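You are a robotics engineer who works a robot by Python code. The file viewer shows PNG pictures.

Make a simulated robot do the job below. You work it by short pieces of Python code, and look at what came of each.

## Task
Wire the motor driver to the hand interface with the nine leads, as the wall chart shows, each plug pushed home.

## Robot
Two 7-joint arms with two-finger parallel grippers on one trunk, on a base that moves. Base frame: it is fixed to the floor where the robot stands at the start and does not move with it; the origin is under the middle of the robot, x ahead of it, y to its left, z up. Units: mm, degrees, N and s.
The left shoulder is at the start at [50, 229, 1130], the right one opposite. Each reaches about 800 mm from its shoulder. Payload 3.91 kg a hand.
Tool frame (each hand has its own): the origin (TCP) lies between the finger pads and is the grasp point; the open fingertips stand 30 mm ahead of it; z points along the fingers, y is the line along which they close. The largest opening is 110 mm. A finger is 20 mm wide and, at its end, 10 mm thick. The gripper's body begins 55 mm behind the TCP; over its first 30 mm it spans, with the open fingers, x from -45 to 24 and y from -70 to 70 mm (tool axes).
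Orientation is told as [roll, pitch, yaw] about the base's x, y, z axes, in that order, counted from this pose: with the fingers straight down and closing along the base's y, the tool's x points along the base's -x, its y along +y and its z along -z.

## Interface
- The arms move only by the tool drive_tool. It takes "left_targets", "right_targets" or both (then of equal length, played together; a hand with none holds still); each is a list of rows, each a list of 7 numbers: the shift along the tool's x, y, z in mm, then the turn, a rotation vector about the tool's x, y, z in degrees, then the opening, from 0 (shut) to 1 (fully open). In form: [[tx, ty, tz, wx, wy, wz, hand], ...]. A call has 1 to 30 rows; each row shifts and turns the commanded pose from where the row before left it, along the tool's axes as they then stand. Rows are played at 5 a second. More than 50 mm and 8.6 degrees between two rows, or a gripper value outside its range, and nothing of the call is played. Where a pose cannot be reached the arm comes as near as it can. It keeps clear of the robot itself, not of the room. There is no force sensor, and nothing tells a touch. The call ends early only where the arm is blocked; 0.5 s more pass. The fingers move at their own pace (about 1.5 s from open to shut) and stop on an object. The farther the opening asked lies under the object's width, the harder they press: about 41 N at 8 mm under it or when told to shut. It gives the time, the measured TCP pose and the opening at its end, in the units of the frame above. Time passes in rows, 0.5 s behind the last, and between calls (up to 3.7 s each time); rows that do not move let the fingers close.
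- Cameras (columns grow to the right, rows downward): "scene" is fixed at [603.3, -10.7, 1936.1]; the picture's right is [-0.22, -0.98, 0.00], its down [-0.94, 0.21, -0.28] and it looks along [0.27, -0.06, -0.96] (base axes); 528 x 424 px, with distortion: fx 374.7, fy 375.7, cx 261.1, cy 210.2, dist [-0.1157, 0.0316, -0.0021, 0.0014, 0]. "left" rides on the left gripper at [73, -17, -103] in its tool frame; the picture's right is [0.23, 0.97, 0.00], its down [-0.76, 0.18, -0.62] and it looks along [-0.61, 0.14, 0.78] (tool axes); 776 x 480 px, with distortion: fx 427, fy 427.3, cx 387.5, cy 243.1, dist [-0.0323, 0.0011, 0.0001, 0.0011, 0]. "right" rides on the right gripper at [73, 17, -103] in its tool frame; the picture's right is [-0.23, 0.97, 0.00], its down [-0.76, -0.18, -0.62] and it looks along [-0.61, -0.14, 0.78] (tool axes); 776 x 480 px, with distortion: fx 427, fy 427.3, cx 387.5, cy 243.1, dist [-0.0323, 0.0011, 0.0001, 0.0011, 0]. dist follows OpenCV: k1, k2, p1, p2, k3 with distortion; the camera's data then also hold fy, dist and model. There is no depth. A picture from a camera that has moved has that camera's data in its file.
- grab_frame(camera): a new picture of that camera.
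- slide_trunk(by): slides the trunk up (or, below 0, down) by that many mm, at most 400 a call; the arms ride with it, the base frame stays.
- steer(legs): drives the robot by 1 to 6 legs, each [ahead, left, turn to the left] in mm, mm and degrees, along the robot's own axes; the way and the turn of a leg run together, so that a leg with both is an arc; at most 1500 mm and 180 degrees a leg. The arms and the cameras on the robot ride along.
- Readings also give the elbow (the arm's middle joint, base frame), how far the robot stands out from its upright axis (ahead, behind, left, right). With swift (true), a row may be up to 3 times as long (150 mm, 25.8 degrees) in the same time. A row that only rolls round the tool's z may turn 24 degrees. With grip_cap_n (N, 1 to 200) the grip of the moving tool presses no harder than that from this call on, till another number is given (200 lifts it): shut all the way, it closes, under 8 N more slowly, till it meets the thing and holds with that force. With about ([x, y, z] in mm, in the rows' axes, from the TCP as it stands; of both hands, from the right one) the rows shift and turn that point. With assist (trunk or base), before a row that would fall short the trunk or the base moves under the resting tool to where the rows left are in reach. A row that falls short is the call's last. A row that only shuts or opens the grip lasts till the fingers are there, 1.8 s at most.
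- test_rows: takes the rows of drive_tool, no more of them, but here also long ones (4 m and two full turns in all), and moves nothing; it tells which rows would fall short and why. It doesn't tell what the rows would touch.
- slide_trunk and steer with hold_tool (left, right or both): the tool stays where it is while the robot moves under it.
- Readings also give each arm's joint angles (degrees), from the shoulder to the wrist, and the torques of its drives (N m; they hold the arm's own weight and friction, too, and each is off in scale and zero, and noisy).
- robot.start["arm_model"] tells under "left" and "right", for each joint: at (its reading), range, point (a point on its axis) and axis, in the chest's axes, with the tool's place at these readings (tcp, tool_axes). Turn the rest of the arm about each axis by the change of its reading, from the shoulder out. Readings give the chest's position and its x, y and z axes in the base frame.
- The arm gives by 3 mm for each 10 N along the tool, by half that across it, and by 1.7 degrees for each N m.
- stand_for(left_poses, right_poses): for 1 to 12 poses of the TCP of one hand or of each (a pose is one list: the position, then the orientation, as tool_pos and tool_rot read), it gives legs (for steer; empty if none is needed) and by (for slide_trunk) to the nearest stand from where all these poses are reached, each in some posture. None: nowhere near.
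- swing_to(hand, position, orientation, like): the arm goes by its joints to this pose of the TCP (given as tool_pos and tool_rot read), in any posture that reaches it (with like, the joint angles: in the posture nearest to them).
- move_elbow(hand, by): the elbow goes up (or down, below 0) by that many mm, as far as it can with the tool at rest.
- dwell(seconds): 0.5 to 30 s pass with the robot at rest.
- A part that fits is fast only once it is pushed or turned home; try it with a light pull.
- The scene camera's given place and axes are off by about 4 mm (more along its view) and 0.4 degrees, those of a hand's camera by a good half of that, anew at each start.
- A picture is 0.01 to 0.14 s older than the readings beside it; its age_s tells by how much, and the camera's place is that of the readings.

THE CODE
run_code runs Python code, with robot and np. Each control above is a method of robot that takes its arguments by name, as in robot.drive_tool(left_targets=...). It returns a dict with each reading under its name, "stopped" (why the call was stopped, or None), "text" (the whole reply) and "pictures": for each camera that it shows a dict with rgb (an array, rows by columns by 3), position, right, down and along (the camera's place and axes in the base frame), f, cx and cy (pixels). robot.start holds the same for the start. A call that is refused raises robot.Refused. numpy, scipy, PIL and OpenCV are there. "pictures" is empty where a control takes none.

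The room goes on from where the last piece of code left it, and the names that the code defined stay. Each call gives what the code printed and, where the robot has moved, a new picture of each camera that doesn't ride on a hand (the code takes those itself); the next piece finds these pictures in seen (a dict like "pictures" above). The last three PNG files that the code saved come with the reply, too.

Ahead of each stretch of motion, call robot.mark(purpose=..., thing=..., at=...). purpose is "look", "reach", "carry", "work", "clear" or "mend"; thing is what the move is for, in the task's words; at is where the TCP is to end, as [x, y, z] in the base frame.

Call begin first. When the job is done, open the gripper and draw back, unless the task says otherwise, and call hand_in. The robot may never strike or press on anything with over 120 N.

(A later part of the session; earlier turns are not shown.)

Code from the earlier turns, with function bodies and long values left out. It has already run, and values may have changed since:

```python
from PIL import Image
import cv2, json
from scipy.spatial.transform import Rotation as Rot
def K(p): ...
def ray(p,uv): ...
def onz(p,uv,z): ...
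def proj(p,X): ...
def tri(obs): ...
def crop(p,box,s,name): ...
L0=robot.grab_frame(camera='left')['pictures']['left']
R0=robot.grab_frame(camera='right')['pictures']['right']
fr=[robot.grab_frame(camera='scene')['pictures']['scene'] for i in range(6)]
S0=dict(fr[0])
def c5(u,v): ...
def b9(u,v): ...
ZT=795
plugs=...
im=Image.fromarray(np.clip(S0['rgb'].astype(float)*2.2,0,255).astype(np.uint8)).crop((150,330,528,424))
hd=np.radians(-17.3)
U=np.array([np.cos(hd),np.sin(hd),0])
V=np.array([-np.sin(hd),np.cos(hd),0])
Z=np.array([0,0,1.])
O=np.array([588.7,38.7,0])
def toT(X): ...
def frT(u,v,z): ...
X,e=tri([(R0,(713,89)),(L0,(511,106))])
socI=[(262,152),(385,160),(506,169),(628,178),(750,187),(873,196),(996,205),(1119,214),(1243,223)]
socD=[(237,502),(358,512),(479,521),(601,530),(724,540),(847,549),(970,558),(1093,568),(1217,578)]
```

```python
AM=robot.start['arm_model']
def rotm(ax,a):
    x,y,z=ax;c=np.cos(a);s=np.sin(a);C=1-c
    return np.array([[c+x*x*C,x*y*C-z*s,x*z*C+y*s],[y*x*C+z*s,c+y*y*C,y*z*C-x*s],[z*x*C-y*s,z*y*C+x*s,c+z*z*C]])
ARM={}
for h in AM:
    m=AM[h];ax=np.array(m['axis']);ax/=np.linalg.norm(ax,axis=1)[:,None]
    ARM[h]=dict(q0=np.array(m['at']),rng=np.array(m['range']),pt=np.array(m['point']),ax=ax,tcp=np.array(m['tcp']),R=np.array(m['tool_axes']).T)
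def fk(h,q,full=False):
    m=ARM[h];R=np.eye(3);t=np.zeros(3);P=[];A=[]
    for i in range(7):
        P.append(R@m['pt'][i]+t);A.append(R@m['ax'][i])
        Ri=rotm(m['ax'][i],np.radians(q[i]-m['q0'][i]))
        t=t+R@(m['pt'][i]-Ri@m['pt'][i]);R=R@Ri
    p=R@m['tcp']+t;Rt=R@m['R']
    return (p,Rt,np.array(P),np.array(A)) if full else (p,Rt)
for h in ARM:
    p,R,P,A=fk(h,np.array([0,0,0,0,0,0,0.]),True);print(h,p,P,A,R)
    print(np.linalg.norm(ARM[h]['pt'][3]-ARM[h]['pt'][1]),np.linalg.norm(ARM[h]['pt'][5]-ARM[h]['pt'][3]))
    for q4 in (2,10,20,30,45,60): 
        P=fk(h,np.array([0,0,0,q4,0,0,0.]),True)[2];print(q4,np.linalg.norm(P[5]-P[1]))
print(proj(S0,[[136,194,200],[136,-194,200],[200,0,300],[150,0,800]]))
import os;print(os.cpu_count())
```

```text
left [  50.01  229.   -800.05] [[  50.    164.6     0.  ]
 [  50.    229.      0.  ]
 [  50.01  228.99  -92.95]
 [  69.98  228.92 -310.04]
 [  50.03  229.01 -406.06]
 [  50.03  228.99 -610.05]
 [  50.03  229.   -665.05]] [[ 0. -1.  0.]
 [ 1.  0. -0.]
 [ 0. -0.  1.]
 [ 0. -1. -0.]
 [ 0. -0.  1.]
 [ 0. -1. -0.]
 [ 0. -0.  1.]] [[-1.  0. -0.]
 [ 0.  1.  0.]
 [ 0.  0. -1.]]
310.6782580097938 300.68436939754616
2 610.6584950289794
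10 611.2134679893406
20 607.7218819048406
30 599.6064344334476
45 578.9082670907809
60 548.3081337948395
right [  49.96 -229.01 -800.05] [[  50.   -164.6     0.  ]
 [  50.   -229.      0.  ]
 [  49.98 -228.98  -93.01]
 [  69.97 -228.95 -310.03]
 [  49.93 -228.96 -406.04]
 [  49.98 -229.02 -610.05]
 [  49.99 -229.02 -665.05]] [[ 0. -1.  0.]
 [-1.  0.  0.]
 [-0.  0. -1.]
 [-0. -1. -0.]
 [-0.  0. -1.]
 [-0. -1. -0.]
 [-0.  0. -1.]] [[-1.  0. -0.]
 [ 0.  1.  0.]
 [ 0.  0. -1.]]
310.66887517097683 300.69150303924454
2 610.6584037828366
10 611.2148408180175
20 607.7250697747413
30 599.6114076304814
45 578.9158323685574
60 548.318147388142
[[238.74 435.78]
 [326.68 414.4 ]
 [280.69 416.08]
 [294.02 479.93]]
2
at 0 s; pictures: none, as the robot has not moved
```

```python
import warnings;warnings.filterwarnings('ignore')
RNG=ARM['left']['rng']
R0t=np.diag([-1.,1,-1])
def ik_all(h,p,R,nphi=36):
    # p,R in chest frame; returns list of (q, elbow)
    sg=1 if h=='left' else -1
    S=np.array([50,229*sg,0.]);W=p-190*R[:,2];d=W-S;D=np.linalg.norm(d)
    a=np.array([20,0,-310.]);b=np.array([-20,0,-300.])
    la,lb=np.linalg.norm(a),np.linalg.norm(b)
    c=(D*D-la*la-lb*lb)/(2*la*lb)
    if abs(c)>1: return np.zeros((0,7)),np.zeros((0,3))
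    q4=np.arccos(c)+np.arctan2(20,310)+np.arctan2(20,300)
    R4=rotm([0,-1,0],q4);w0=a+R4@b;w0n=w0/np.linalg.norm(w0);dn=d/D
    ax=np.cross(w0n,dn);Ra=rotm(ax/np.linalg.norm(ax),np.arccos(np.clip(w0n@dn,-1,1)))
    Rs=Rot.from_rotvec(np.outer(np.linspace(0,2*np.pi,nphi,endpoint=False),dn)).as_matrix()@Ra
    e=Rot.from_matrix(Rs).as_euler('YXZ')
    Rw=np.transpose(Rs@R4,(0,2,1))@R@R0t.T
    w=Rot.from_matrix(Rw).as_euler('ZYZ')
    out=[];el=[]
    for e_ in (e,np.stack([e[:,0]+np.pi,np.pi-e[:,1],e[:,2]+np.pi],1)):
      for w_ in (w,np.stack([w[:,0]+np.pi,-w[:,1],w[:,2]+np.pi],1)):
        q=np.degrees(np.stack([-e_[:,0],sg*e_[:,1],sg*e_[:,2],np.full(nphi,q4),sg*w_[:,0],-w_[:,1],sg*w_[:,2]],1))
        out.append((q+180)%360-180);el.append(S+Rs@a)
    q=np.concatenate(out);el=np.concatenate(el)
    ok=np.all((q>=RNG[:,0])&(q<=RNG[:,1]),1)
    return q[ok],el[ok]
def margin(q):
    m=np.minimum(q-RNG[:,0],RNG[:,1]-q);m[...,3]=np.minimum(q[...,3]-15,144-q[...,3]);return m.min(-1)
p,R=fk('right',ARM['right']['q0']);q,el=ik_all('right',p,R,360);print(q[np.argmin(np.abs(q-ARM['right']['q0']).sum(1))])
p,R=fk('left',ARM['left']['q0']);q,el=ik_all('left',p,R,360);print(q[np.argmin(np.abs(q-ARM['left']['q0']).sum(1))])
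def toolR(a,n,th,s):
    th=np.radians(th);z=np.cos(th)*a-np.sin(th)*n;x=s*(np.sin(th)*a+np.cos(th)*n);return np.stack([x,np.cross(z,x),z],1)
def dirv(d): d=np.radians(d);return np.array([np.cos(d),np.sin(d),0])
def pickT(u,v,d,th,s):
    R=toolR(dirv(d),Z,th,s);return np.array([u,v,803])-R[:,2]*28,R
def insT(u,v,z,hdir,th,s):
    R=toolR(-Z,dirv(hdir),th,s);return np.array([u,v,z+20])-R[:,2]*28,R
def feas(h,pose,base):
    p,R=pose;Rb=rotm(Z,np.radians(base[3]));q,el=ik_all(h,Rb.T@(p-np.array(base[:3])),Rb.T@R)
    return int(margin(q).max()) if len(q) else -99
PL={'red':(385,340,27),'black':(150,200,-138),'green':(120,335,65),'blue':(200,0,-102),'white':(143,-90,122),'pink':(60,15,97),'orange':(100,-240,-73),'yellow':(480,-315,-5),'purple':(62,-340,-168)}
for base in [(-220,0,1130,0),(-220,0,1230,0),(-260,0,1130,0)]:
    print('base',base)
    for k,(u,v,d) in PL.items():
        print('%7s'%k,[(h[0],[feas(h,pickT(u,v,d,th,s),base) for th,s in ((45,1),(55,1),(65,1),(65,-1))]) for h in ('left','right')])
    for nm,u,z in (('I',457,876),('D',345,836)):
      for v in (168,42,-42,-168):
        print(nm,v,[(h[0],[feas(h,insT(u,v,z,hh,45,1),base) for hh in (90,112,135,180,225,248,270)]) for h in ('left','right')])
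```

```text
[  85.48   53.36  -58.85  122.33  -76.85  114.52 -108.9 ]
[ 109.77   15.8   -90.23   71.59  -73.38  100.76 -122.67]
base (-220, 0, 1130, 0)
    red [('l', [50, 51, 50, 50]), ('r', [-99, -99, -99, -99])]
  black [('l', [36, 38, 38, 38]), ('r', [-99, -99, -99, -99])]
  green [('l', [12, 10, 11, 11]), ('r', [3, -99, -99, -99])]
   blue [('l', [49, 47, 46, 46]), ('r', [1, 9, 17, 17])]
  white [('l', [-99, -99, 5, 5]), ('r', [46, 40, 35, 35])]
   pink [('l', [7, 12, 20, 20]), ('r', [18, 17, 18, 18])]
 orange [('l', [22, 17, 11, 11]), ('r', [12, 14, 12, 12])]
 yellow [('l', [-99, -99, -99, -99]), ('r', [48, 43, 30, 30])]
 purple [('l', [-99, -99, -99, -99]), ('r', [19, 21, 25, 25])]
I 168 [('l', [-99, 28, 53, 55, 32, 0, -99]), ('r', [-99, -99, -99, -99, 9, -99, -99])]
I 42 [('l', [-99, 31, 47, 37, 7, -99, -99]), ('r', [-99, -99, -99, 22, 35, 23, -99])]
I -42 [('l', [-99, 23, 35, 22, -99, -99, -99]), ('r', [-99, -99, 7, 37, 47, 31, -99])]
I -168 [('l', [-99, -99, 9, -99, -99, -99, -99]), ('r', [-99, 0, 32, 55, 53, 28, -99])]
D 168 [('l', [49, 59, 44, 34, 24, 19, 15]), ('r', [-99, -99, -99, 5, 24, 26, 19])]
D 42 [('l', [52, 58, 45, 42, 20, 9, -99]), ('r', [-99, -99, 5, 30, 46, 47, 41])]
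D -42 [('l', [41, 47, 46, 30, 5, -99, -99]), ('r', [-99, 9, 20, 42, 45, 58, 52])]
D -168 [('l', [19, 26, 24, 5, -99, -99, -99]), ('r', [15, 19, 24, 34, 44, 59, 49])]
base (-220, 0, 1230, 0)
    red [('l', [57, 57, 52, 52]), ('r', [-99, -99, -99, -99])]
  black [('l', [40, 41, 44, 44]), ('r', [-99, -99, -99, -99])]
  green [('l', [27, 23, 24, 24]), ('r', [1, -99, -99, -99])]
   blue [('l', [53, 51, 48, 48]), ('r', [-99, 6, 15, 15])]
  white [('l', [-99, -99, 0, 0]), ('r', [53, 52, 46, 46])]
   pink [('l', [5, 13, 19, 19]), ('r', [33, 30, 30, 30])]
 orange [('l', [21, 16, 11, 11]), ('r', [14, 20, 24, 24])]
 yellow [('l', [-99, -99, -99, -99]), ('r', [34, 25, 3, 3])]
 purple [('l', [-99, -99, -99, -99]), ('r', [25, 29, 34, 34])]
I 168 [('l', [-99, 11, 44, 52, 29, -99, -99]), ('r', [-99, -99, -99, -99, -99, -99, -99])]
I 42 [('l', [-99, 15, 42, 33, -99, -99, -99]), ('r', [-99, -99, -99, 18, 30, -1, -99])]
I -42 [('l', [-99, -1, 30, 18, -99, -99, -99]), ('r', [-99, -99, -99, 33, 42, 15, -99])]
I -168 [('l', [-99, -99, -99, -99, -99, -99, -99]), ('r', [-99, -99, 29, 52, 44, 11, -99])]
D 168 [('l', [36, 58, 55, 45, 30, 26, 14]), ('r', [-99, -99, -99, 1, 21, 21, -1])]
D 42 [('l', [39, 54, 56, 42, 19, 1, -99]), ('r', [-99, -99, -99, 28, 43, 43, 33])]
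D -42 [('l', [33, 43, 43, 28, -99, -99, -99]), ('r', [-99, 1, 19, 42, 56, 54, 39])]
D -168 [('l', [-1, 21, 21, 1, -99, -99, -99]), ('r', [14, 26, 30, 45, 55, 58, 36])]
base (-260, 0, 1130, 0)
    red [('l', [54, 54, 50, 50]), ('r', [-99, -99, -99, -99])]
  black [('l', [31, 38, 40, 40]), ('r', [-99, -99, -99, -99])]
  green [('l', [16, 18, 19, 19]), ('r', [2, -99, -99, -99])]
   blue [('l', [54, 52, 48, 48]), ('r', [-99, 6, 14, 14])]
  white [('l', [-99, -99, 1, 1]), ('r', [46, 46, 44, 44])]
   pink [('l', [7, 12, 21, 21]), ('r', [26, 24, 25, 25])]
 orange [('l', [22, 17, 11, 11]), ('r', [15, 18, 19, 19])]
 yellow [('l', [-99, -99, -99, -99]), ('r', [35, 23, -99, -99])]
 purple [('l', [-99, -99, -99, -99]), ('r', [17, 19, 27, 27])]
I 168 [('l', [-99, -99, 37, 50, 23, -99, -99]), ('r', [-99, -99, -99, -99, -99, -99, -99])]
I 42 [('l', [-99, -99, 35, 31, -99, -99, -99]), ('r', [-99, -99, -99, 15, 25, -99, -99])]
I -42 [('l', [-99, -99, 25, 15, -99, -99, -99]), ('r', [-99, -99, -99, 31, 35, -99, -99])]
I -168 [('l', [-99, -99, -99, -99, -99, -99, -99]), ('r', [-99, -99, 23, 50, 37, -99, -99])]
D 168 [('l', [31, 56, 55, 43, 28, 22, 5]), ('r', [-99, -99, -99, 2, 21, 20, -99])]
D 42 [('l', [35, 54, 56, 43, 18, -99, -99]), ('r', [-99, -99, -99, 28, 43, 42, 29])]
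D -42 [('l', [29, 42, 43, 28, -99, -99, -99]), ('r', [-99, -99, 18, 43, 56, 54, 35])]
D -168 [('l', [-99, 20, 21, 2, -99, -99, -99]), ('r', [5, 22, 28, 43, 55, 56, 31])]
at 0 s; pictures: none, as the robot has not moved
```

```python
def show(r):
    print('t',r['time'],'stopped',r['stopped'])
    for h in ('left','right'):
        print(h,'T',toT(r[h+'_tool_pos']),r[h+'_tool_rot'],'gap',r[h+'_finger_gap'],'q',r[h+'_joint angles'])
    c=np.array(r['chest axes']);print('chest',toT(r['chest position']),np.degrees(np.arctan2(c[0][1],c[0][0])),r['robot x, y, heading'],r['stands out'])
robot.mark(purpose='reach',thing='the table with the leads',at=[783,37,1104])
r=robot.steer(legs=[[261,176,-17.3]]);show(r);print(r['text'])
def snap(c,n=1):
    global last
    rs=[robot.grab_frame(camera=c) for i in range(n)];last=rs[-1]
    p=dict(rs[0]['pictures'][c]);p['rgb']=np.mean([x['pictures'][c]['rgb'].astype(float) for x in rs],0).round().astype(np.uint8)
    p['r']={k:v for k,v in last.items() if k not in('pictures','text')}
    return p
L1=snap('left',3);R1=snap('right',3)
Image.fromarray(L1['rgb']).resize((1552,960),Image.BICUBIC).save('a.png');Image.fromarray(R1['rgb']).resize((1552,960),Image.BICUBIC).save('b.png')
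print(last['text'])
```

```text
t 2.4 stopped None
left T [ 191.9    53.07 1103.8 ] [0.0, 0.0, -17.7] gap 109.8 q [109.5, 15.8, -89.8, 71.6, -73.7, 101.0, -122.6]
right T [  35.51 -220.62 1063.8 ] [0.0, 0.1, -17.6] gap 110.1 q [84.6, 53.0, -57.8, 122.3, -77.1, 115.2, -108.7]
chest [-319.03   -1.02 1130.4 ] -17.70472494018433 [286.7, 129.9, -17.7] [558.0, 295.0, 356.0, 535.0]
time: 2.4
left_tool_pos: [787.7, 32.3, 1103.8]
left_tool_rot: [0.0, 0.0, -17.7]
left_finger_gap: 109.8
left_joint angles: [109.5, 15.8, -89.8, 71.6, -73.7, 101.0, -122.6]
left_joint torques: [15.99, 1.32, 5.44, 1.88, -0.12, 0.24, -0.28]
left_elbow: [693.2, 310.0, 1232.0]
right_tool_pos: [557.0, -182.5, 1063.8]
right_tool_rot: [0.0, 0.1, -17.6]
right_finger_gap: 110.1
right_joint angles: [84.6, 53.0, -57.8, 122.3, -77.1, 115.2, -108.7]
right_joint torques: [9.42, -0.05, 4.78, -1.01, -0.01, -0.09, -0.03]
right_elbow: [378.4, -385.0, 1124.7]
trunk travel left (down, up): [-350.0, 153.0]
robot x, y, heading: [286.7, 129.9, -17.7]
stands out: [558.0, 295.0, 356.0, 535.0]
chest position: [283.8, 132.6, 1130.4]
chest axes: [[0.9526, -0.3041, -0.0002], [0.3041, 0.9526, 0.0], [0.0001, -0.0001, 1.0]]
taken
at 2 s; pictures: scene, a.png, b.png
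```

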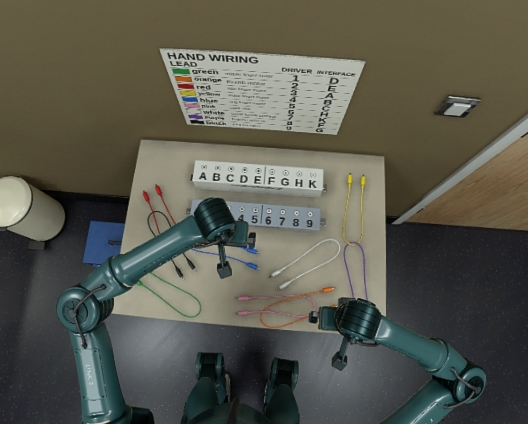

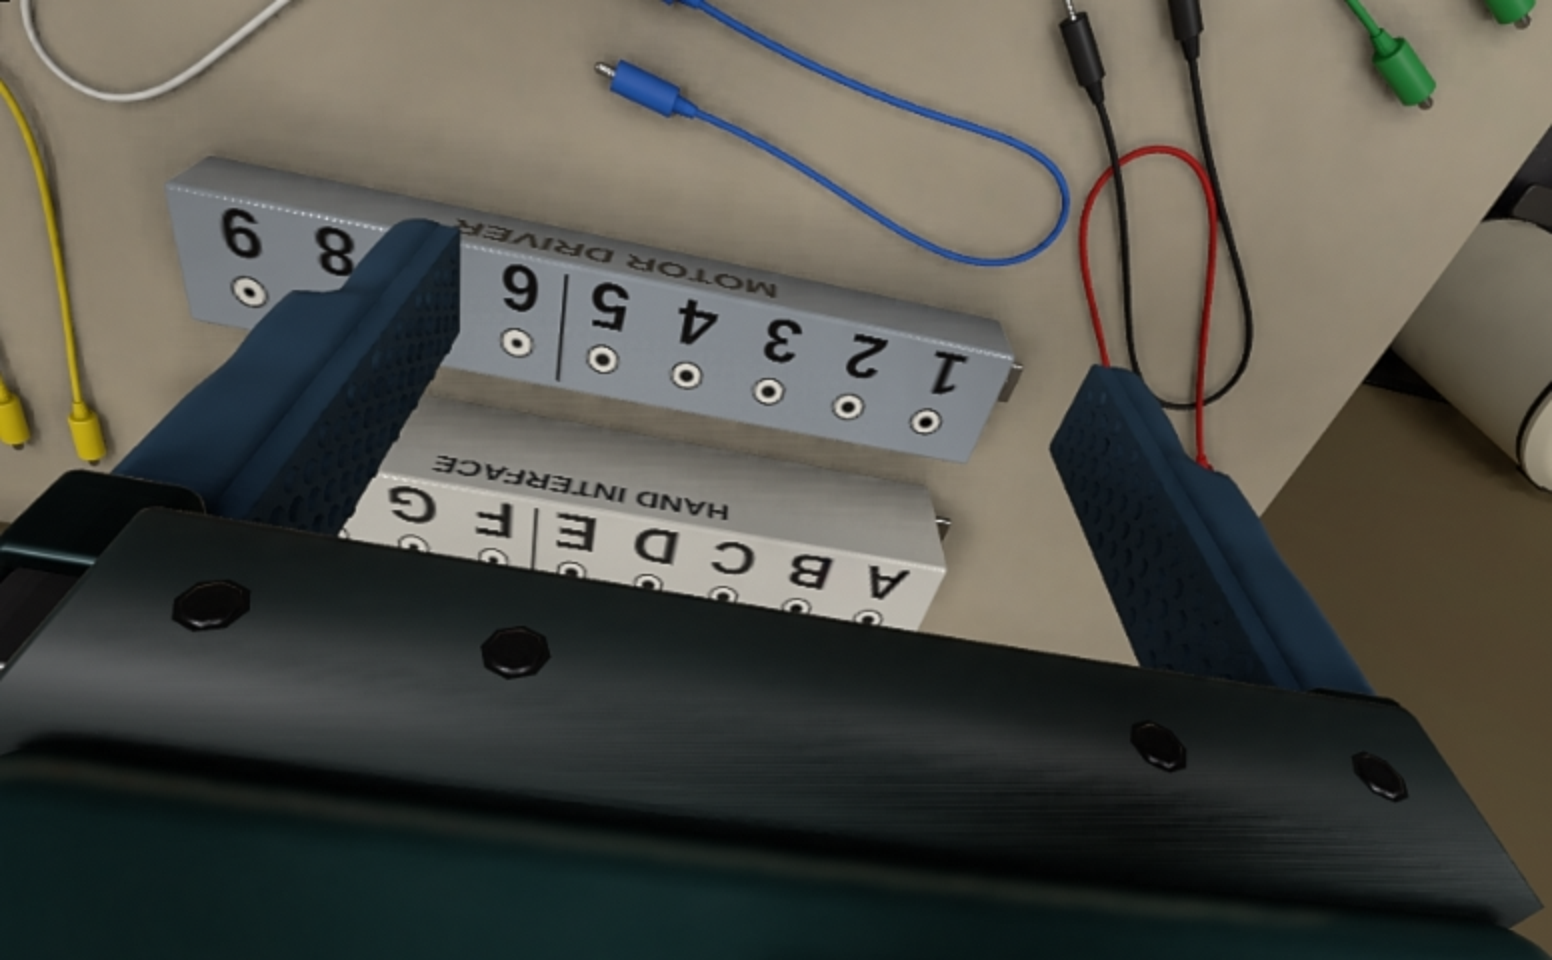

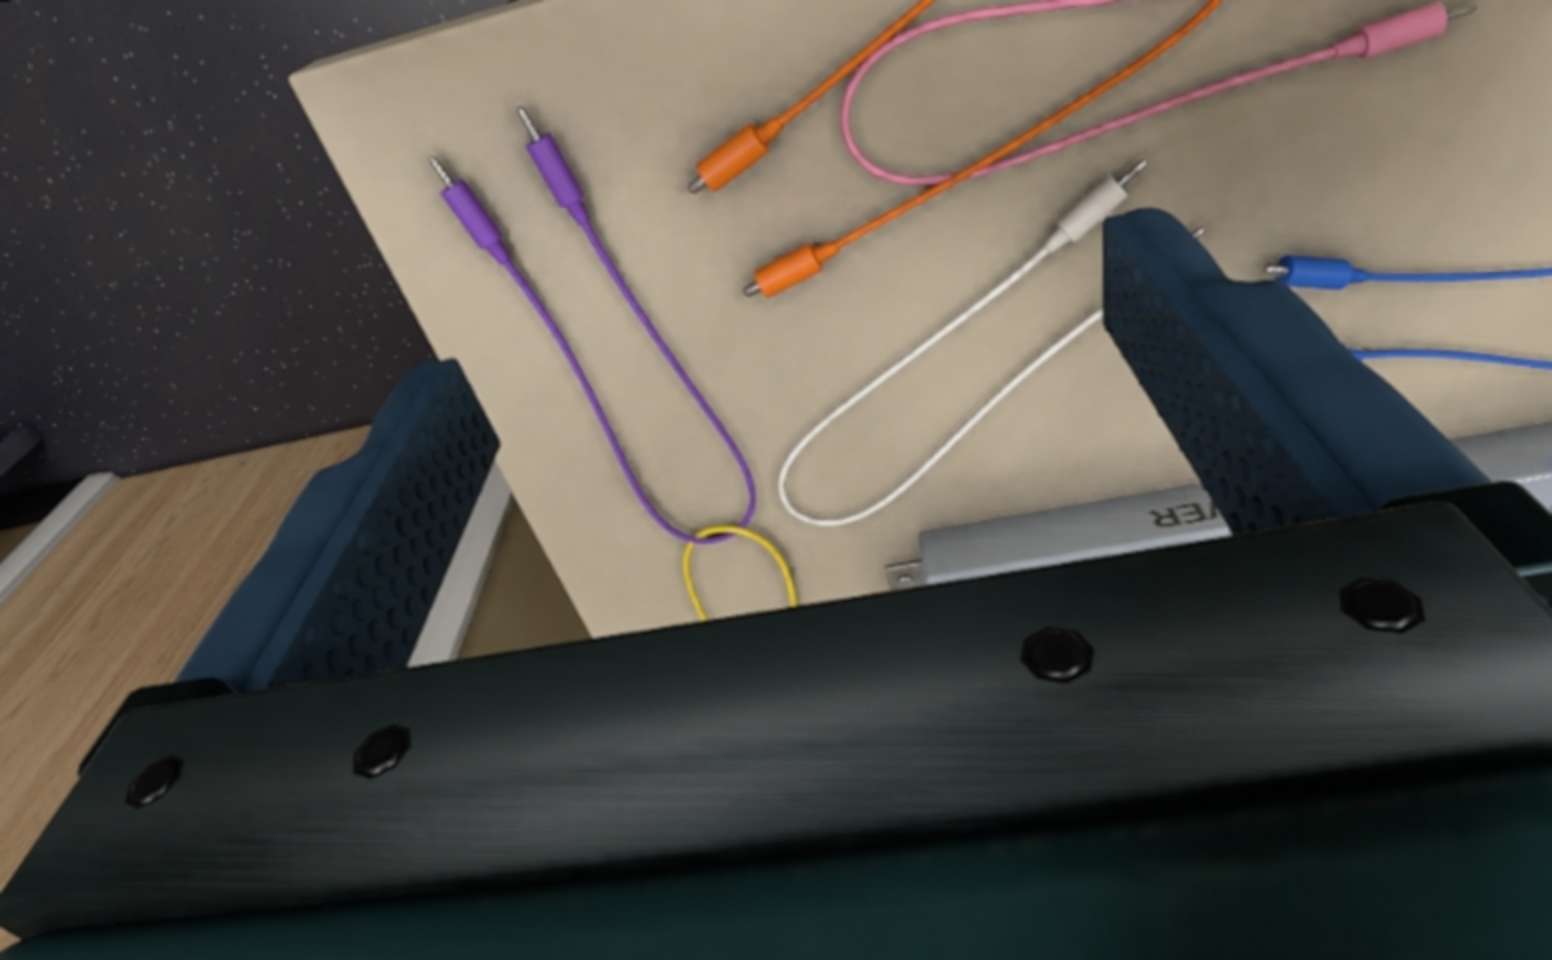

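```python
S1=snap('scene',4)
im=Image.fromarray(np.clip(S1['rgb'].astype(float)*2.0,0,255).astype(np.uint8)).crop((130,310,370,424)); im.resize((240*6,114*6),Image.BICUBIC).save('a.png')
def incam(p,r):
    A=np.array(r['chest axes']).T;c=np.array(r['chest position'])*[1,1,0];q=dict(p)
    q['position']=A.T@(p['position']-c)
    for k in('right','down','along'):q[k]=A.T@p[k]
    return q
print(tri([(incam(S0,robot.start),(320,416)),(incam(S1,S1['r']),(285,359))]))
for z in (100,400,700,1000,1200,1400): print(z,[toT(onz(S1,uv,z)) for uv in [(210,353),(285,359),(236,402)]])
print(L1['position'],L1['r']['left_tool_pos'],L1['age_s'])
for i in range(3):
    x=robot.grab_frame(camera='left');print(x['pictures']['left']['position'],x['pictures']['left']['along'],x['left_tool_pos'],x['time'])
crop(L1,(230,130,490,320),6,'b.png')
```

```text
Traceback (most recent call last):
  File "code8", line 9, in <module>
    print(tri([(incam(S0,robot.start),(320,416)),(incam(S1,S1['r']),(285,359))]))
                                                  ~~~~~^^^^^^^^^^^^
  File "code8", line 5, in incam
    A=np.array(r['chest axes']).T;c=np.array(r['chest position'])*[1,1,0];q=dict(p)
               ~^^^^^^^^^^^^^^
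KeyError: 'chest axes'
at 2 s; pictures: a.png
```

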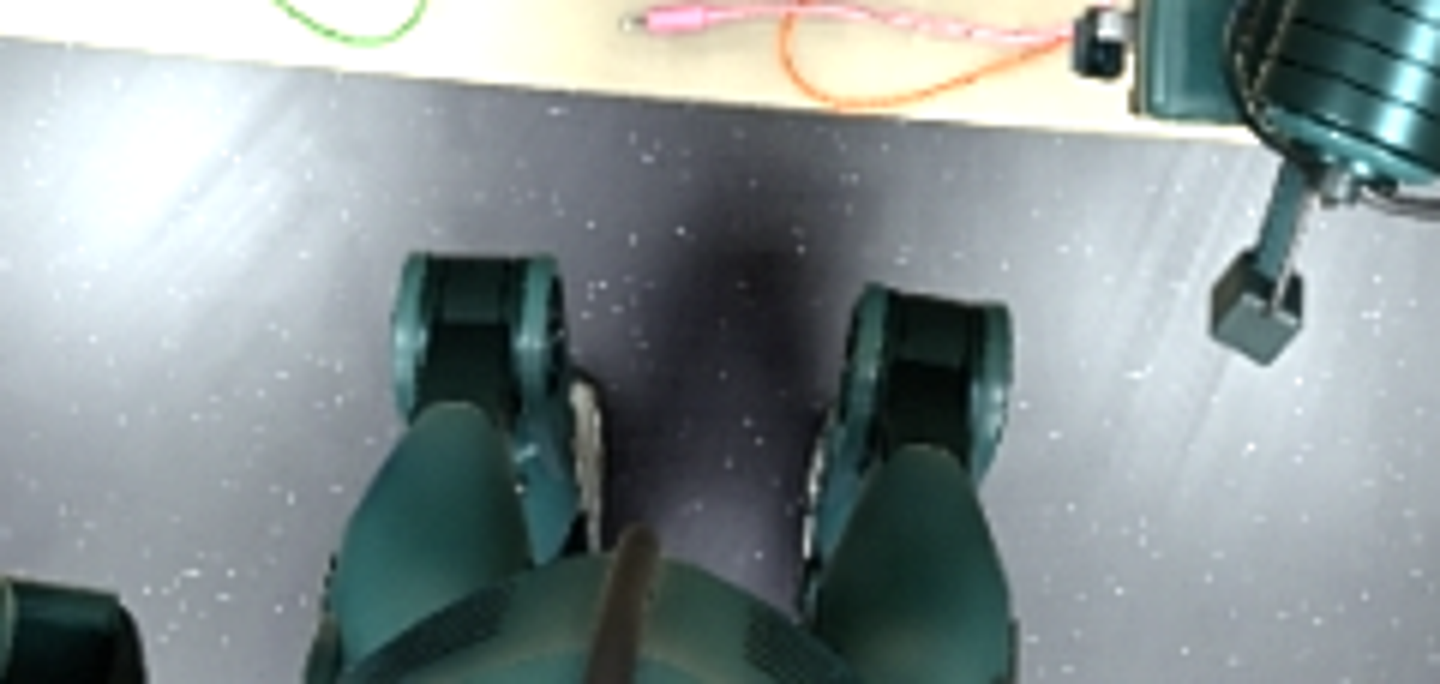

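```python
print(last.keys())
print(tri([(incam(S0,robot.start),(320,416)),(incam(S1,r),(285,358.5))]))
for z in (100,400,500,700,1000,1200,1400): print(z,[toT(onz(S1,uv,z)) for uv in [(210,352),(285,358.5),(236,402)]])
print(L1['position'],L1['age_s'])
for i in range(3):
    x=robot.grab_frame(camera='left');print(x['pictures']['left']['position'],x['pictures']['left']['along'])
crop(L1,(230,130,490,320),6,'b.png')
```

```text
dict_keys(['stopped', 'text', 'taken', 'pictures'])
(array([ 202.83, -142.06,  449.77]), [0.06, 0.06])
100 [array([-151.32,  183.49,  100.  ]), array([-151.39, -168.5 ,  100.  ]), array([-362.43,   42.03,  100.  ])]
400 [array([-121.92,  146.52,  400.  ]), array([-121.98, -147.97,  400.  ]), array([-298.54,   28.17,  400.  ])]
500 [array([-112.12,  134.19,  500.  ]), array([-112.17, -141.12,  500.  ]), array([-277.24,   23.55,  500.  ])]
700 [array([-92.52, 109.54, 700.  ]), array([ -92.56, -127.43,  700.  ]), array([-234.64,   14.3 ,  700.  ])]
1000 [array([ -63.12,   72.56, 1000.  ]), array([ -63.15, -106.9 , 1000.  ]), array([-170.75,    0.44, 1000.  ])]
1200 [array([ -43.51,   47.91, 1200.  ]), array([ -43.54,  -93.21, 1200.  ]), array([-128.15,   -8.8 , 1200.  ])]
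1400 [array([ -23.91,   23.26, 1400.  ]), array([ -23.93,  -79.52, 1400.  ]), array([ -85.55,  -18.05, 1400.  ])]
[ 713.3   37.8 1206.6] 0.038
[ 713.3   37.8 1206.6] [ 0.62 -0.05 -0.78]
[ 713.3   37.8 1206.6] [ 0.62 -0.05 -0.78]
[ 713.3   37.8 1206.6] [ 0.62 -0.05 -0.78]
at 2 s; pictures: b.png
```

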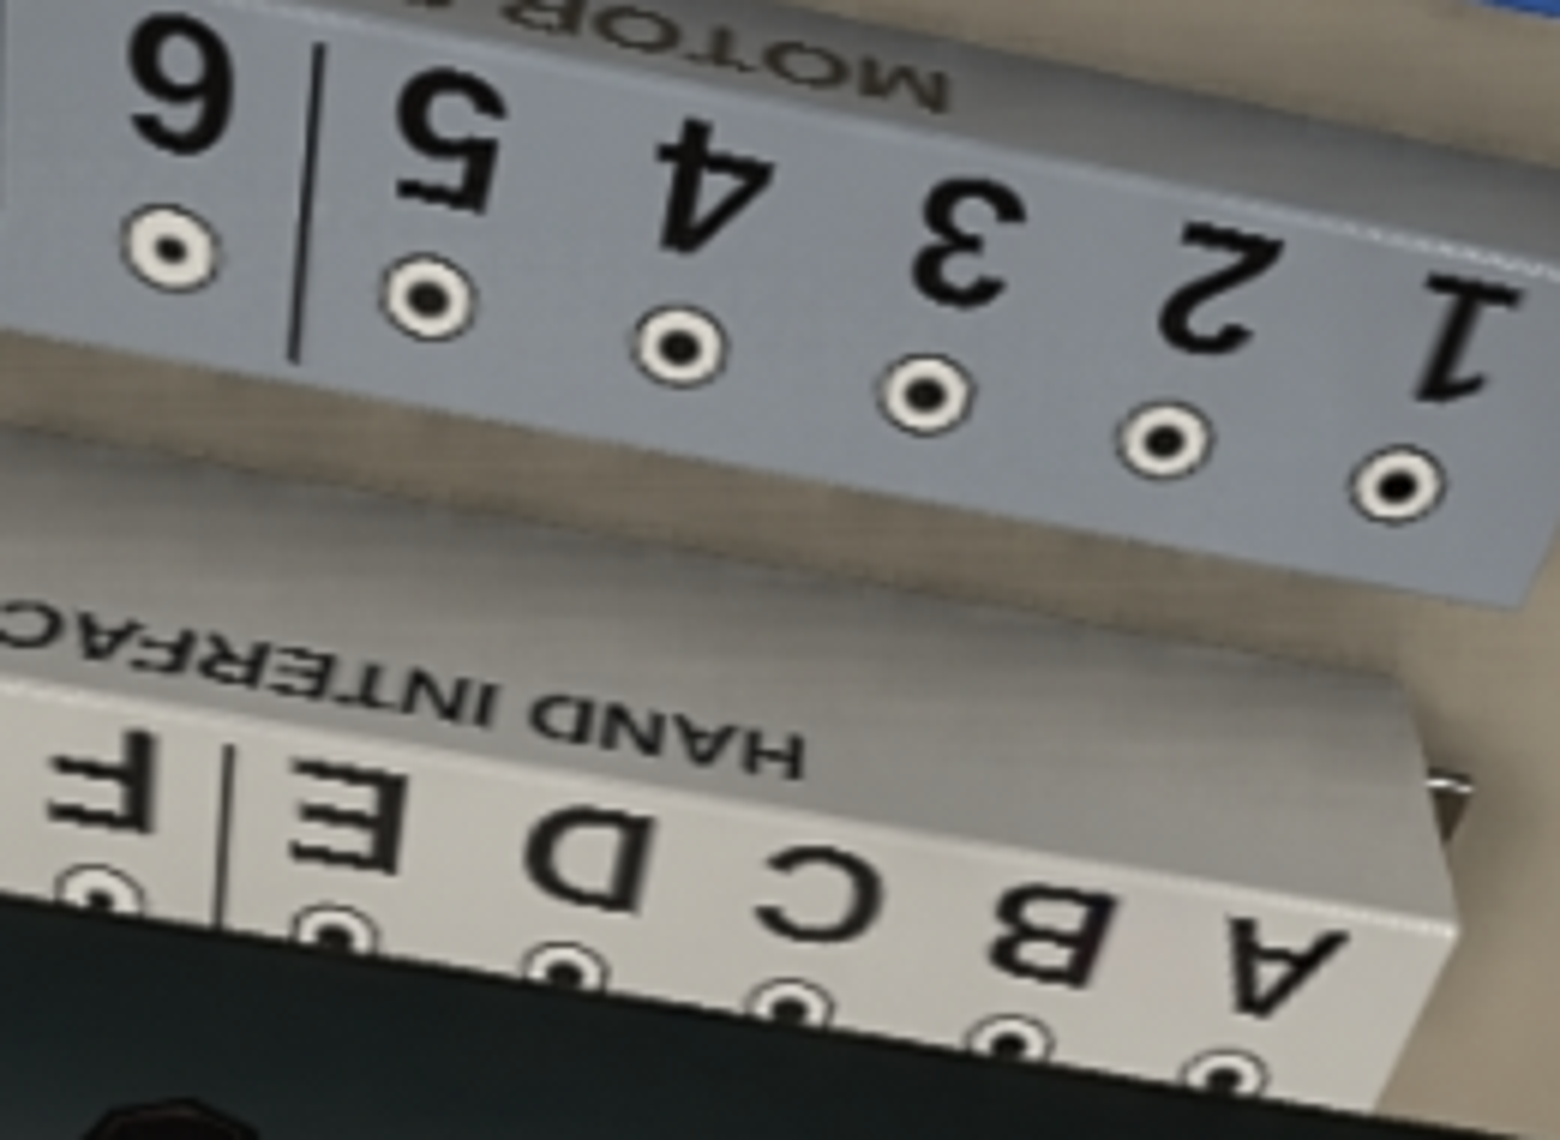

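```python
def snap(c,n=1):
    rs=[robot.grab_frame(camera=c) for i in range(n)]
    p=dict(rs[0]['pictures'][c]);p['rgb']=np.mean([x['pictures'][c]['rgb'].astype(float) for x in rs],0).round().astype(np.uint8)
    p['r']={k:v for k,v in r.items() if k not in('pictures','text')}
    return p
L1['r']=R1['r']={k:v for k,v in r.items() if k not in('pictures','text')}
robot.mark(purpose='reach',thing='the table with the leads',at=[878,4,1104])
r=robot.steer(legs=[[95,0,0]]);show(r)
L2=snap('left',3);R2=snap('right',3)
def big(p,name,s=2,flip=False):
    im=Image.fromarray(p['rgb']).resize((int(p['rgb'].shape[1]*s),int(p['rgb'].shape[0]*s)),Image.BICUBIC)
    (im.rotate(180) if flip else im).save(name)
big(L2,'a.png');big(R2,'b.png')
```

```text
t 5.5 stopped stopped in leg 1: the robot was blocked (the scanner: something stands in the base's way); the commanded pose is now the measured one
left T [ 226.7    53.33 1104.5 ] [0.0, 0.0, -17.7] gap 109.8 q [109.5, 15.8, -89.8, 71.6, -73.7, 101.0, -122.6]
right T [  70.58 -220.9  1062.6 ] [0.0, 0.1, -17.6] gap 110.1 q [84.6, 53.0, -57.8, 122.3, -77.1, 115.2, -108.7]
chest [-284.2    -0.54 1129.5 ] -17.71018318731277 [317.7, 123.8, -17.6] [557.0, 295.0, 356.0, 535.0]
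at 5 s; pictures: scene, a.png, b.png
```

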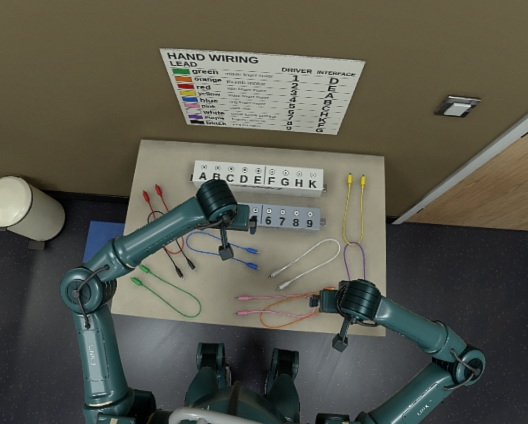

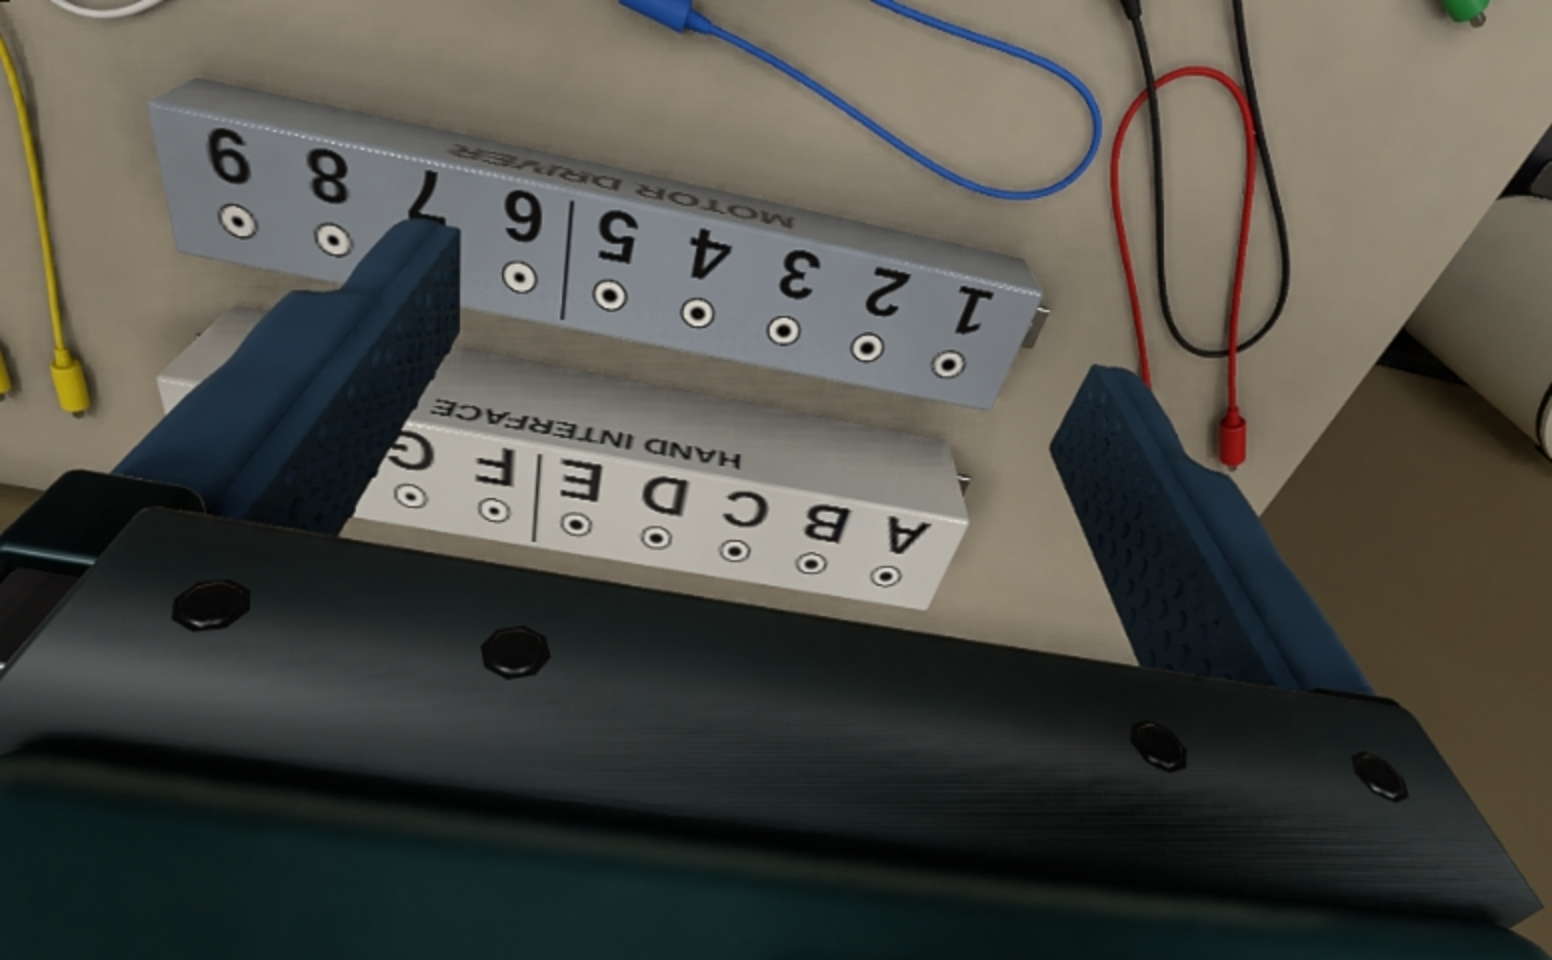

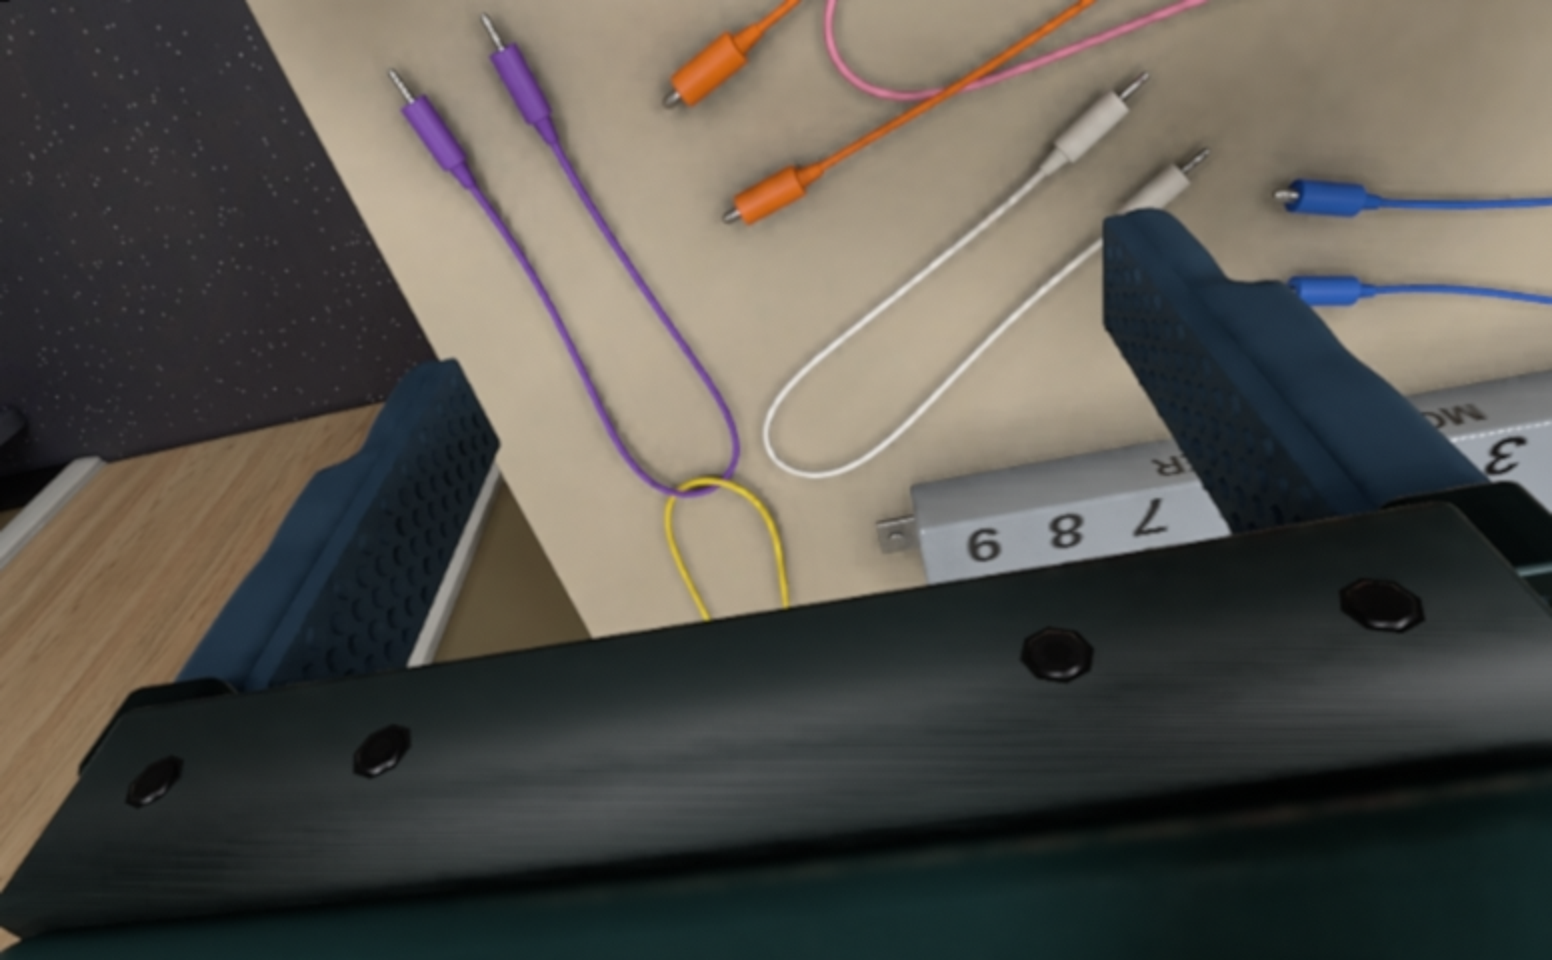

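```python
for base in [(-284,0,1130,-.4),(-284,0,1080,-.4)]:
    print('base',base)
    for k,(u,v,d) in PL.items():
        print('%7s'%k,[(h[0],[feas(h,pickT(u,v,d,th,s),base) for th,s in ((45,1),(55,1),(65,1),(65,-1))]) for h in ('left','right')])
    for nm,u,z in (('I',457,876),('D',345,836)):
      for v in (168,126,84,42,0,-42,-84,-168):
        print(nm,v,[(h[0],[feas(h,insT(u,v,z,hh,45,1),base) for hh in (112,125,135,157,180,203,225,235,248)]) for h in ('left','right')])
def blob(p,uv,rad=4):
    g=p['rgb'].astype(float).mean(2);c=np.array(uv,float)
    for it in range(5):
        x0,y0=np.round(c).astype(int);R_=int(rad)+2;ys,xs=np.mgrid[y0-R_:y0+R_+1,x0-R_:x0+R_+1];w=g[ys,xs]
        m=np.hypot(xs-c[0],ys-c[1])<=rad
        hi=np.percentile(w[m],85);lo=w[m].min();ww=np.clip((hi*.8+lo*.2)-w,0,None)*m
        c=np.array([(ww*xs).sum(),(ww*ys).sum()])/ww.sum()
    return c
h2=lambda u,v:((u+.5)/2-.5,(v+.5)/2-.5)
D1={0:(926,422),1:(847,407),2:(768,391),3:(686,375),4:(602,359),5:(516,343),8:(249,292)}
D2={0:(948,364),1:(867,348),2:(783,331),3:(697,313),4:(609,295),5:(519,277),7:(333,240),8:(238,221)}
I2={0:(885,576),1:(811,564),2:(734,551),3:(656,538),4:(576,524),5:(494,510),6:(410,496)}
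OBS=[]
for p,nm,dd in((L1,'D',D1),(L2,'D',D2),(L2,'I',I2)):
    for i,uv in dd.items(): OBS.append((p,'left',nm,i,blob(p,h2(*uv),4.5)))
for p,c,nm,i,uv in OBS:
    X,e=tri([(p,uv),(S0,b9(*(socD if nm=='D' else socI)[i]))]);print(nm,i,uv,toT(X),e,toT(onz(p,uv,836 if nm=='D' else 876)))
```

```text
base (-284, 0, 1130, -0.4)
    red [('l', [54, 52, 42, 42]), ('r', [-99, -99, -99, -99])]
  black [('l', [28, 35, 40, 40]), ('r', [-99, -99, -99, -99])]
  green [('l', [17, 22, 24, 24]), ('r', [1, -99, -99, -99])]
   blue [('l', [52, 50, 46, 46]), ('r', [-99, 1, 12, 12])]
  white [('l', [-99, -99, -99, -99]), ('r', [44, 45, 47, 47])]
   pink [('l', [6, 13, 21, 21]), ('r', [31, 29, 30, 30])]
 orange [('l', [22, 17, 11, 11]), ('r', [16, 20, 24, 24])]
 yellow [('l', [-99, -99, -99, -99]), ('r', [21, -99, -99, -99])]
 purple [('l', [-99, -99, -99, -99]), ('r', [15, 21, 26, 26])]
I 168 [('l', [-99, 0, 24, 42, 46, 36, 0, -99, -99]), ('r', [-99, -99, -99, -99, -99, -99, -99, -99, -99])]
I 126 [('l', [-99, 6, 25, 42, 41, 29, -99, -99, -99]), ('r', [-99, -99, -99, -99, -99, -99, -99, -99, -99])]
I 84 [('l', [-99, 6, 24, 39, 35, 21, -99, -99, -99]), ('r', [-99, -99, -99, -99, -99, -99, -99, -99, -99])]
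I 42 [('l', [-99, 1, 22, 35, 28, 7, -99, -99, -99]), ('r', [-99, -99, -99, -99, 4, 18, -3, -99, -99])]
I 0 [('l', [-99, -99, 16, 28, 19, -99, -99, -99, -99]), ('r', [-99, -99, -99, -99, 18, 27, 13, -99, -99])]
I -42 [('l', [-99, -99, 4, 20, 8, -99, -99, -99, -99]), ('r', [-99, -99, -99, 2, 26, 34, 19, -99, -99])]
I -84 [('l', [-99, -99, -99, 4, -99, -99, -99, -99, -99]), ('r', [-99, -99, -99, 19, 33, 38, 22, 0, -99])]
I -168 [('l', [-99, -99, -99, -99, -99, -99, -99, -99, -99]), ('r', [-99, -99, -99, 34, 45, 41, 22, -99, -99])]
D 168 [('l', [48, 60, 61, 51, 49, 39, 31, 27, 23]), ('r', [-99, -99, -99, -99, -99, 11, 17, 17, 14])]
D 126 [('l', [50, 61, 61, 52, 49, 38, 28, 24, 17]), ('r', [-99, -99, -99, -99, 8, 20, 25, 26, 23])]
D 84 [('l', [51, 58, 58, 53, 48, 35, 24, 19, 6]), ('r', [-99, -99, -99, 2, 17, 28, 33, 33, 31])]
D 42 [('l', [50, 53, 53, 50, 41, 30, 17, 9, -99]), ('r', [-99, -99, -99, 12, 26, 35, 40, 40, 37])]
D 0 [('l', [45, 47, 47, 43, 34, 22, 7, -99, -99]), ('r', [-99, -99, 5, 21, 33, 42, 46, 46, 43])]
D -42 [('l', [39, 41, 41, 36, 27, 14, -99, -99, -99]), ('r', [-99, 7, 15, 29, 40, 49, 52, 52, 49])]
D -84 [('l', [32, 34, 34, 29, 19, 3, -99, -99, -99]), ('r', [2, 17, 23, 35, 47, 54, 58, 57, 49])]
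D -168 [('l', [16, 19, 18, 12, -99, -99, -99, -99, -99]), ('r', [22, 27, 31, 40, 50, 52, 62, 59, 47])]
base (-284, 0, 1080, -0.4)
    red [('l', [52, 52, 46, 46]), ('r', [-99, -99, -99, -99])]
  black [('l', [26, 32, 36, 36]), ('r', [-99, -99, -99, -99])]
  green [('l', [12, 18, 20, 20]), ('r', [2, -99, -99, -99])]
   blue [('l', [54, 51, 47, 47]), ('r', [-99, 4, 12, 12])]
  white [('l', [-99, -99, 0, 0]), ('r', [44, 45, 46, 46])]
   pink [('l', [6, 14, 21, 21]), ('r', [26, 25, 26, 26])]
 orange [('l', [23, 18, 12, 12]), ('r', [15, 18, 21, 21])]
 yellow [('l', [-99, -99, -99, -99]), ('r', [29, 10, -99, -99])]
 purple [('l', [-99, -99, -99, -99]), ('r', [11, 18, 22, 22])]
I 168 [('l', [-99, 8, 27, 44, 48, 37, 8, -99, -99]), ('r', [-99, -99, -99, -99, -99, -99, -99, -99, -99])]
I 126 [('l', [-99, 12, 28, 44, 42, 30, -99, -99, -99]), ('r', [-99, -99, -99, -99, -99, -99, -99, -99, -99])]
I 84 [('l', [-99, 12, 27, 42, 36, 23, -99, -99, -99]), ('r', [-99, -99, -99, -99, -99, 6, -99, -99, -99])]
I 42 [('l', [-99, 9, 25, 36, 29, 13, -99, -99, -99]), ('r', [-99, -99, -99, -99, 8, 20, 6, -99, -99])]
I 0 [('l', [-99, -1, 20, 29, 21, -99, -99, -99, -99]), ('r', [-99, -99, -99, -99, 19, 28, 17, -99, -99])]
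I -42 [('l', [-99, -99, 11, 21, 10, -99, -99, -99, -99]), ('r', [-99, -99, -99, 9, 27, 35, 23, 4, -99])]
I -84 [('l', [-99, -99, -99, 10, -99, -99, -99, -99, -99]), ('r', [-99, -99, -99, 21, 34, 40, 25, 8, -99])]
I -168 [('l', [-99, -99, -99, -99, -99, -99, -99, -99, -99]), ('r', [-99, -99, 3, 35, 46, 43, 25, 3, -99])]
D 168 [('l', [52, 61, 58, 48, 46, 38, 28, 27, 21]), ('r', [-99, -99, -99, -99, -99, 12, 18, 19, 16])]
D 126 [('l', [53, 64, 58, 49, 48, 35, 29, 24, 18]), ('r', [-99, -99, -99, -99, 10, 21, 27, 27, 25])]
D 84 [('l', [54, 59, 58, 51, 46, 36, 24, 18, 10]), ('r', [-99, -99, -99, 4, 18, 29, 34, 34, 32])]
D 42 [('l', [52, 54, 55, 51, 42, 29, 18, 11, -99]), ('r', [-99, -99, -99, 14, 26, 36, 41, 41, 39])]
D 0 [('l', [46, 49, 49, 44, 35, 23, 9, -99, -99]), ('r', [-99, -99, 7, 22, 34, 43, 47, 47, 45])]
D -42 [('l', [40, 42, 42, 37, 28, 15, -99, -99, -99]), ('r', [-99, 9, 17, 29, 41, 50, 53, 53, 50])]
D -84 [('l', [34, 36, 35, 30, 20, 5, -99, -99, -99]), ('r', [7, 18, 23, 35, 46, 51, 59, 58, 53])]
D -168 [('l', [18, 20, 20, 14, 1, -99, -99, -99, -99]), ('r', [21, 28, 28, 39, 47, 49, 59, 61, 50])]
D 0 [462.41 210.71] [344.01 166.38 841.54] [0.79, 0.79] [347.75 167.62 836.  ]
D 1 [423.59 203.16] [343.18 124.48 843.04] [0.76, 0.76] [347.68 125.43 836.  ]
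D 2 [383.78 195.38] [343.02  83.1  843.35] [0.74, 0.74] [347.52  83.29 836.  ]
D 3 [342.78 187.52] [342.8   41.62 843.97] [0.71, 0.71] [347.52  41.03 836.  ]
D 4 [300.84 179.44] [342.35   0.12 844.64] [0.5, 0.5] [347.43  -1.19 836.  ]
D 5 [258.01 171.18] [342.63 -41.32 844.04] [0.42, 0.42] [347.31 -43.37 836.  ]
D 8 [124.27 145.74] [ 342.73 -166.05  843.21] [0.1, 0.1] [ 347.08 -170.11  836.  ]
D 0 [473.79 181.99] [343.66 167.3  841.21] [0.19, 0.19] [346.27 169.31 836.  ]
D 1 [433.14 173.61] [343.52 125.68 841.04] [0.16, 0.16] [346.09 127.06 836.  ]
D 2 [391.33 165.02] [344.17  84.36 839.35] [0.04, 0.04] [345.91  84.83 836.  ]
D 3 [348.38 156.33] [344.5   42.67 838.55] [0.06, 0.06] [345.81  42.65 836.  ]
D 4 [304.38 147.37] [344.32   0.8  838.47] [0.03, 0.03] [345.59   0.53 836.  ]
D 5 [259.28 138.33] [344.48 -41.07 838.1 ] [0.14, 0.14] [345.46 -41.61 836.  ]
D 7 [166.17 119.8 ] [ 344.03 -124.58  838.71] [0.31, 0.31] [ 345.14 -125.91  836.  ]
D 8 [118.43 110.4 ] [ 344.03 -166.65  838.27] [0.22, 0.22] [ 344.99 -167.98  836.  ]
I 0 [442.5  287.97] [457.82 167.38 875.48] [0.21, 0.21] [457.41 166.98 876.  ]
I 1 [405.17 282.04] [457.89 125.41 875.74] [0.11, 0.11] [457.63 125.45 876.  ]
I 2 [366.91 275.24] [458.32  84.01 874.42] [0.06, 0.06] [456.87  83.73 876.  ]
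I 3 [327.66 268.89] [458.04  42.3  874.92] [0.13, 0.13] [457.01  42.15 876.  ]
I 4 [287.58 261.94] [458.14   0.71 874.4 ] [0.31, 0.31] [456.54   0.61 876.  ]
I 5 [246.62 255.05] [458.14 -41.02 874.29] [0.35, 0.35] [456.38 -40.91 876.  ]
I 6 [204.81 248.03] [458.08 -82.72 874.36] [0.44, 0.44] [456.27 -82.46 876.  ]
at 5 s; pictures: none, as the robot has not moved
```

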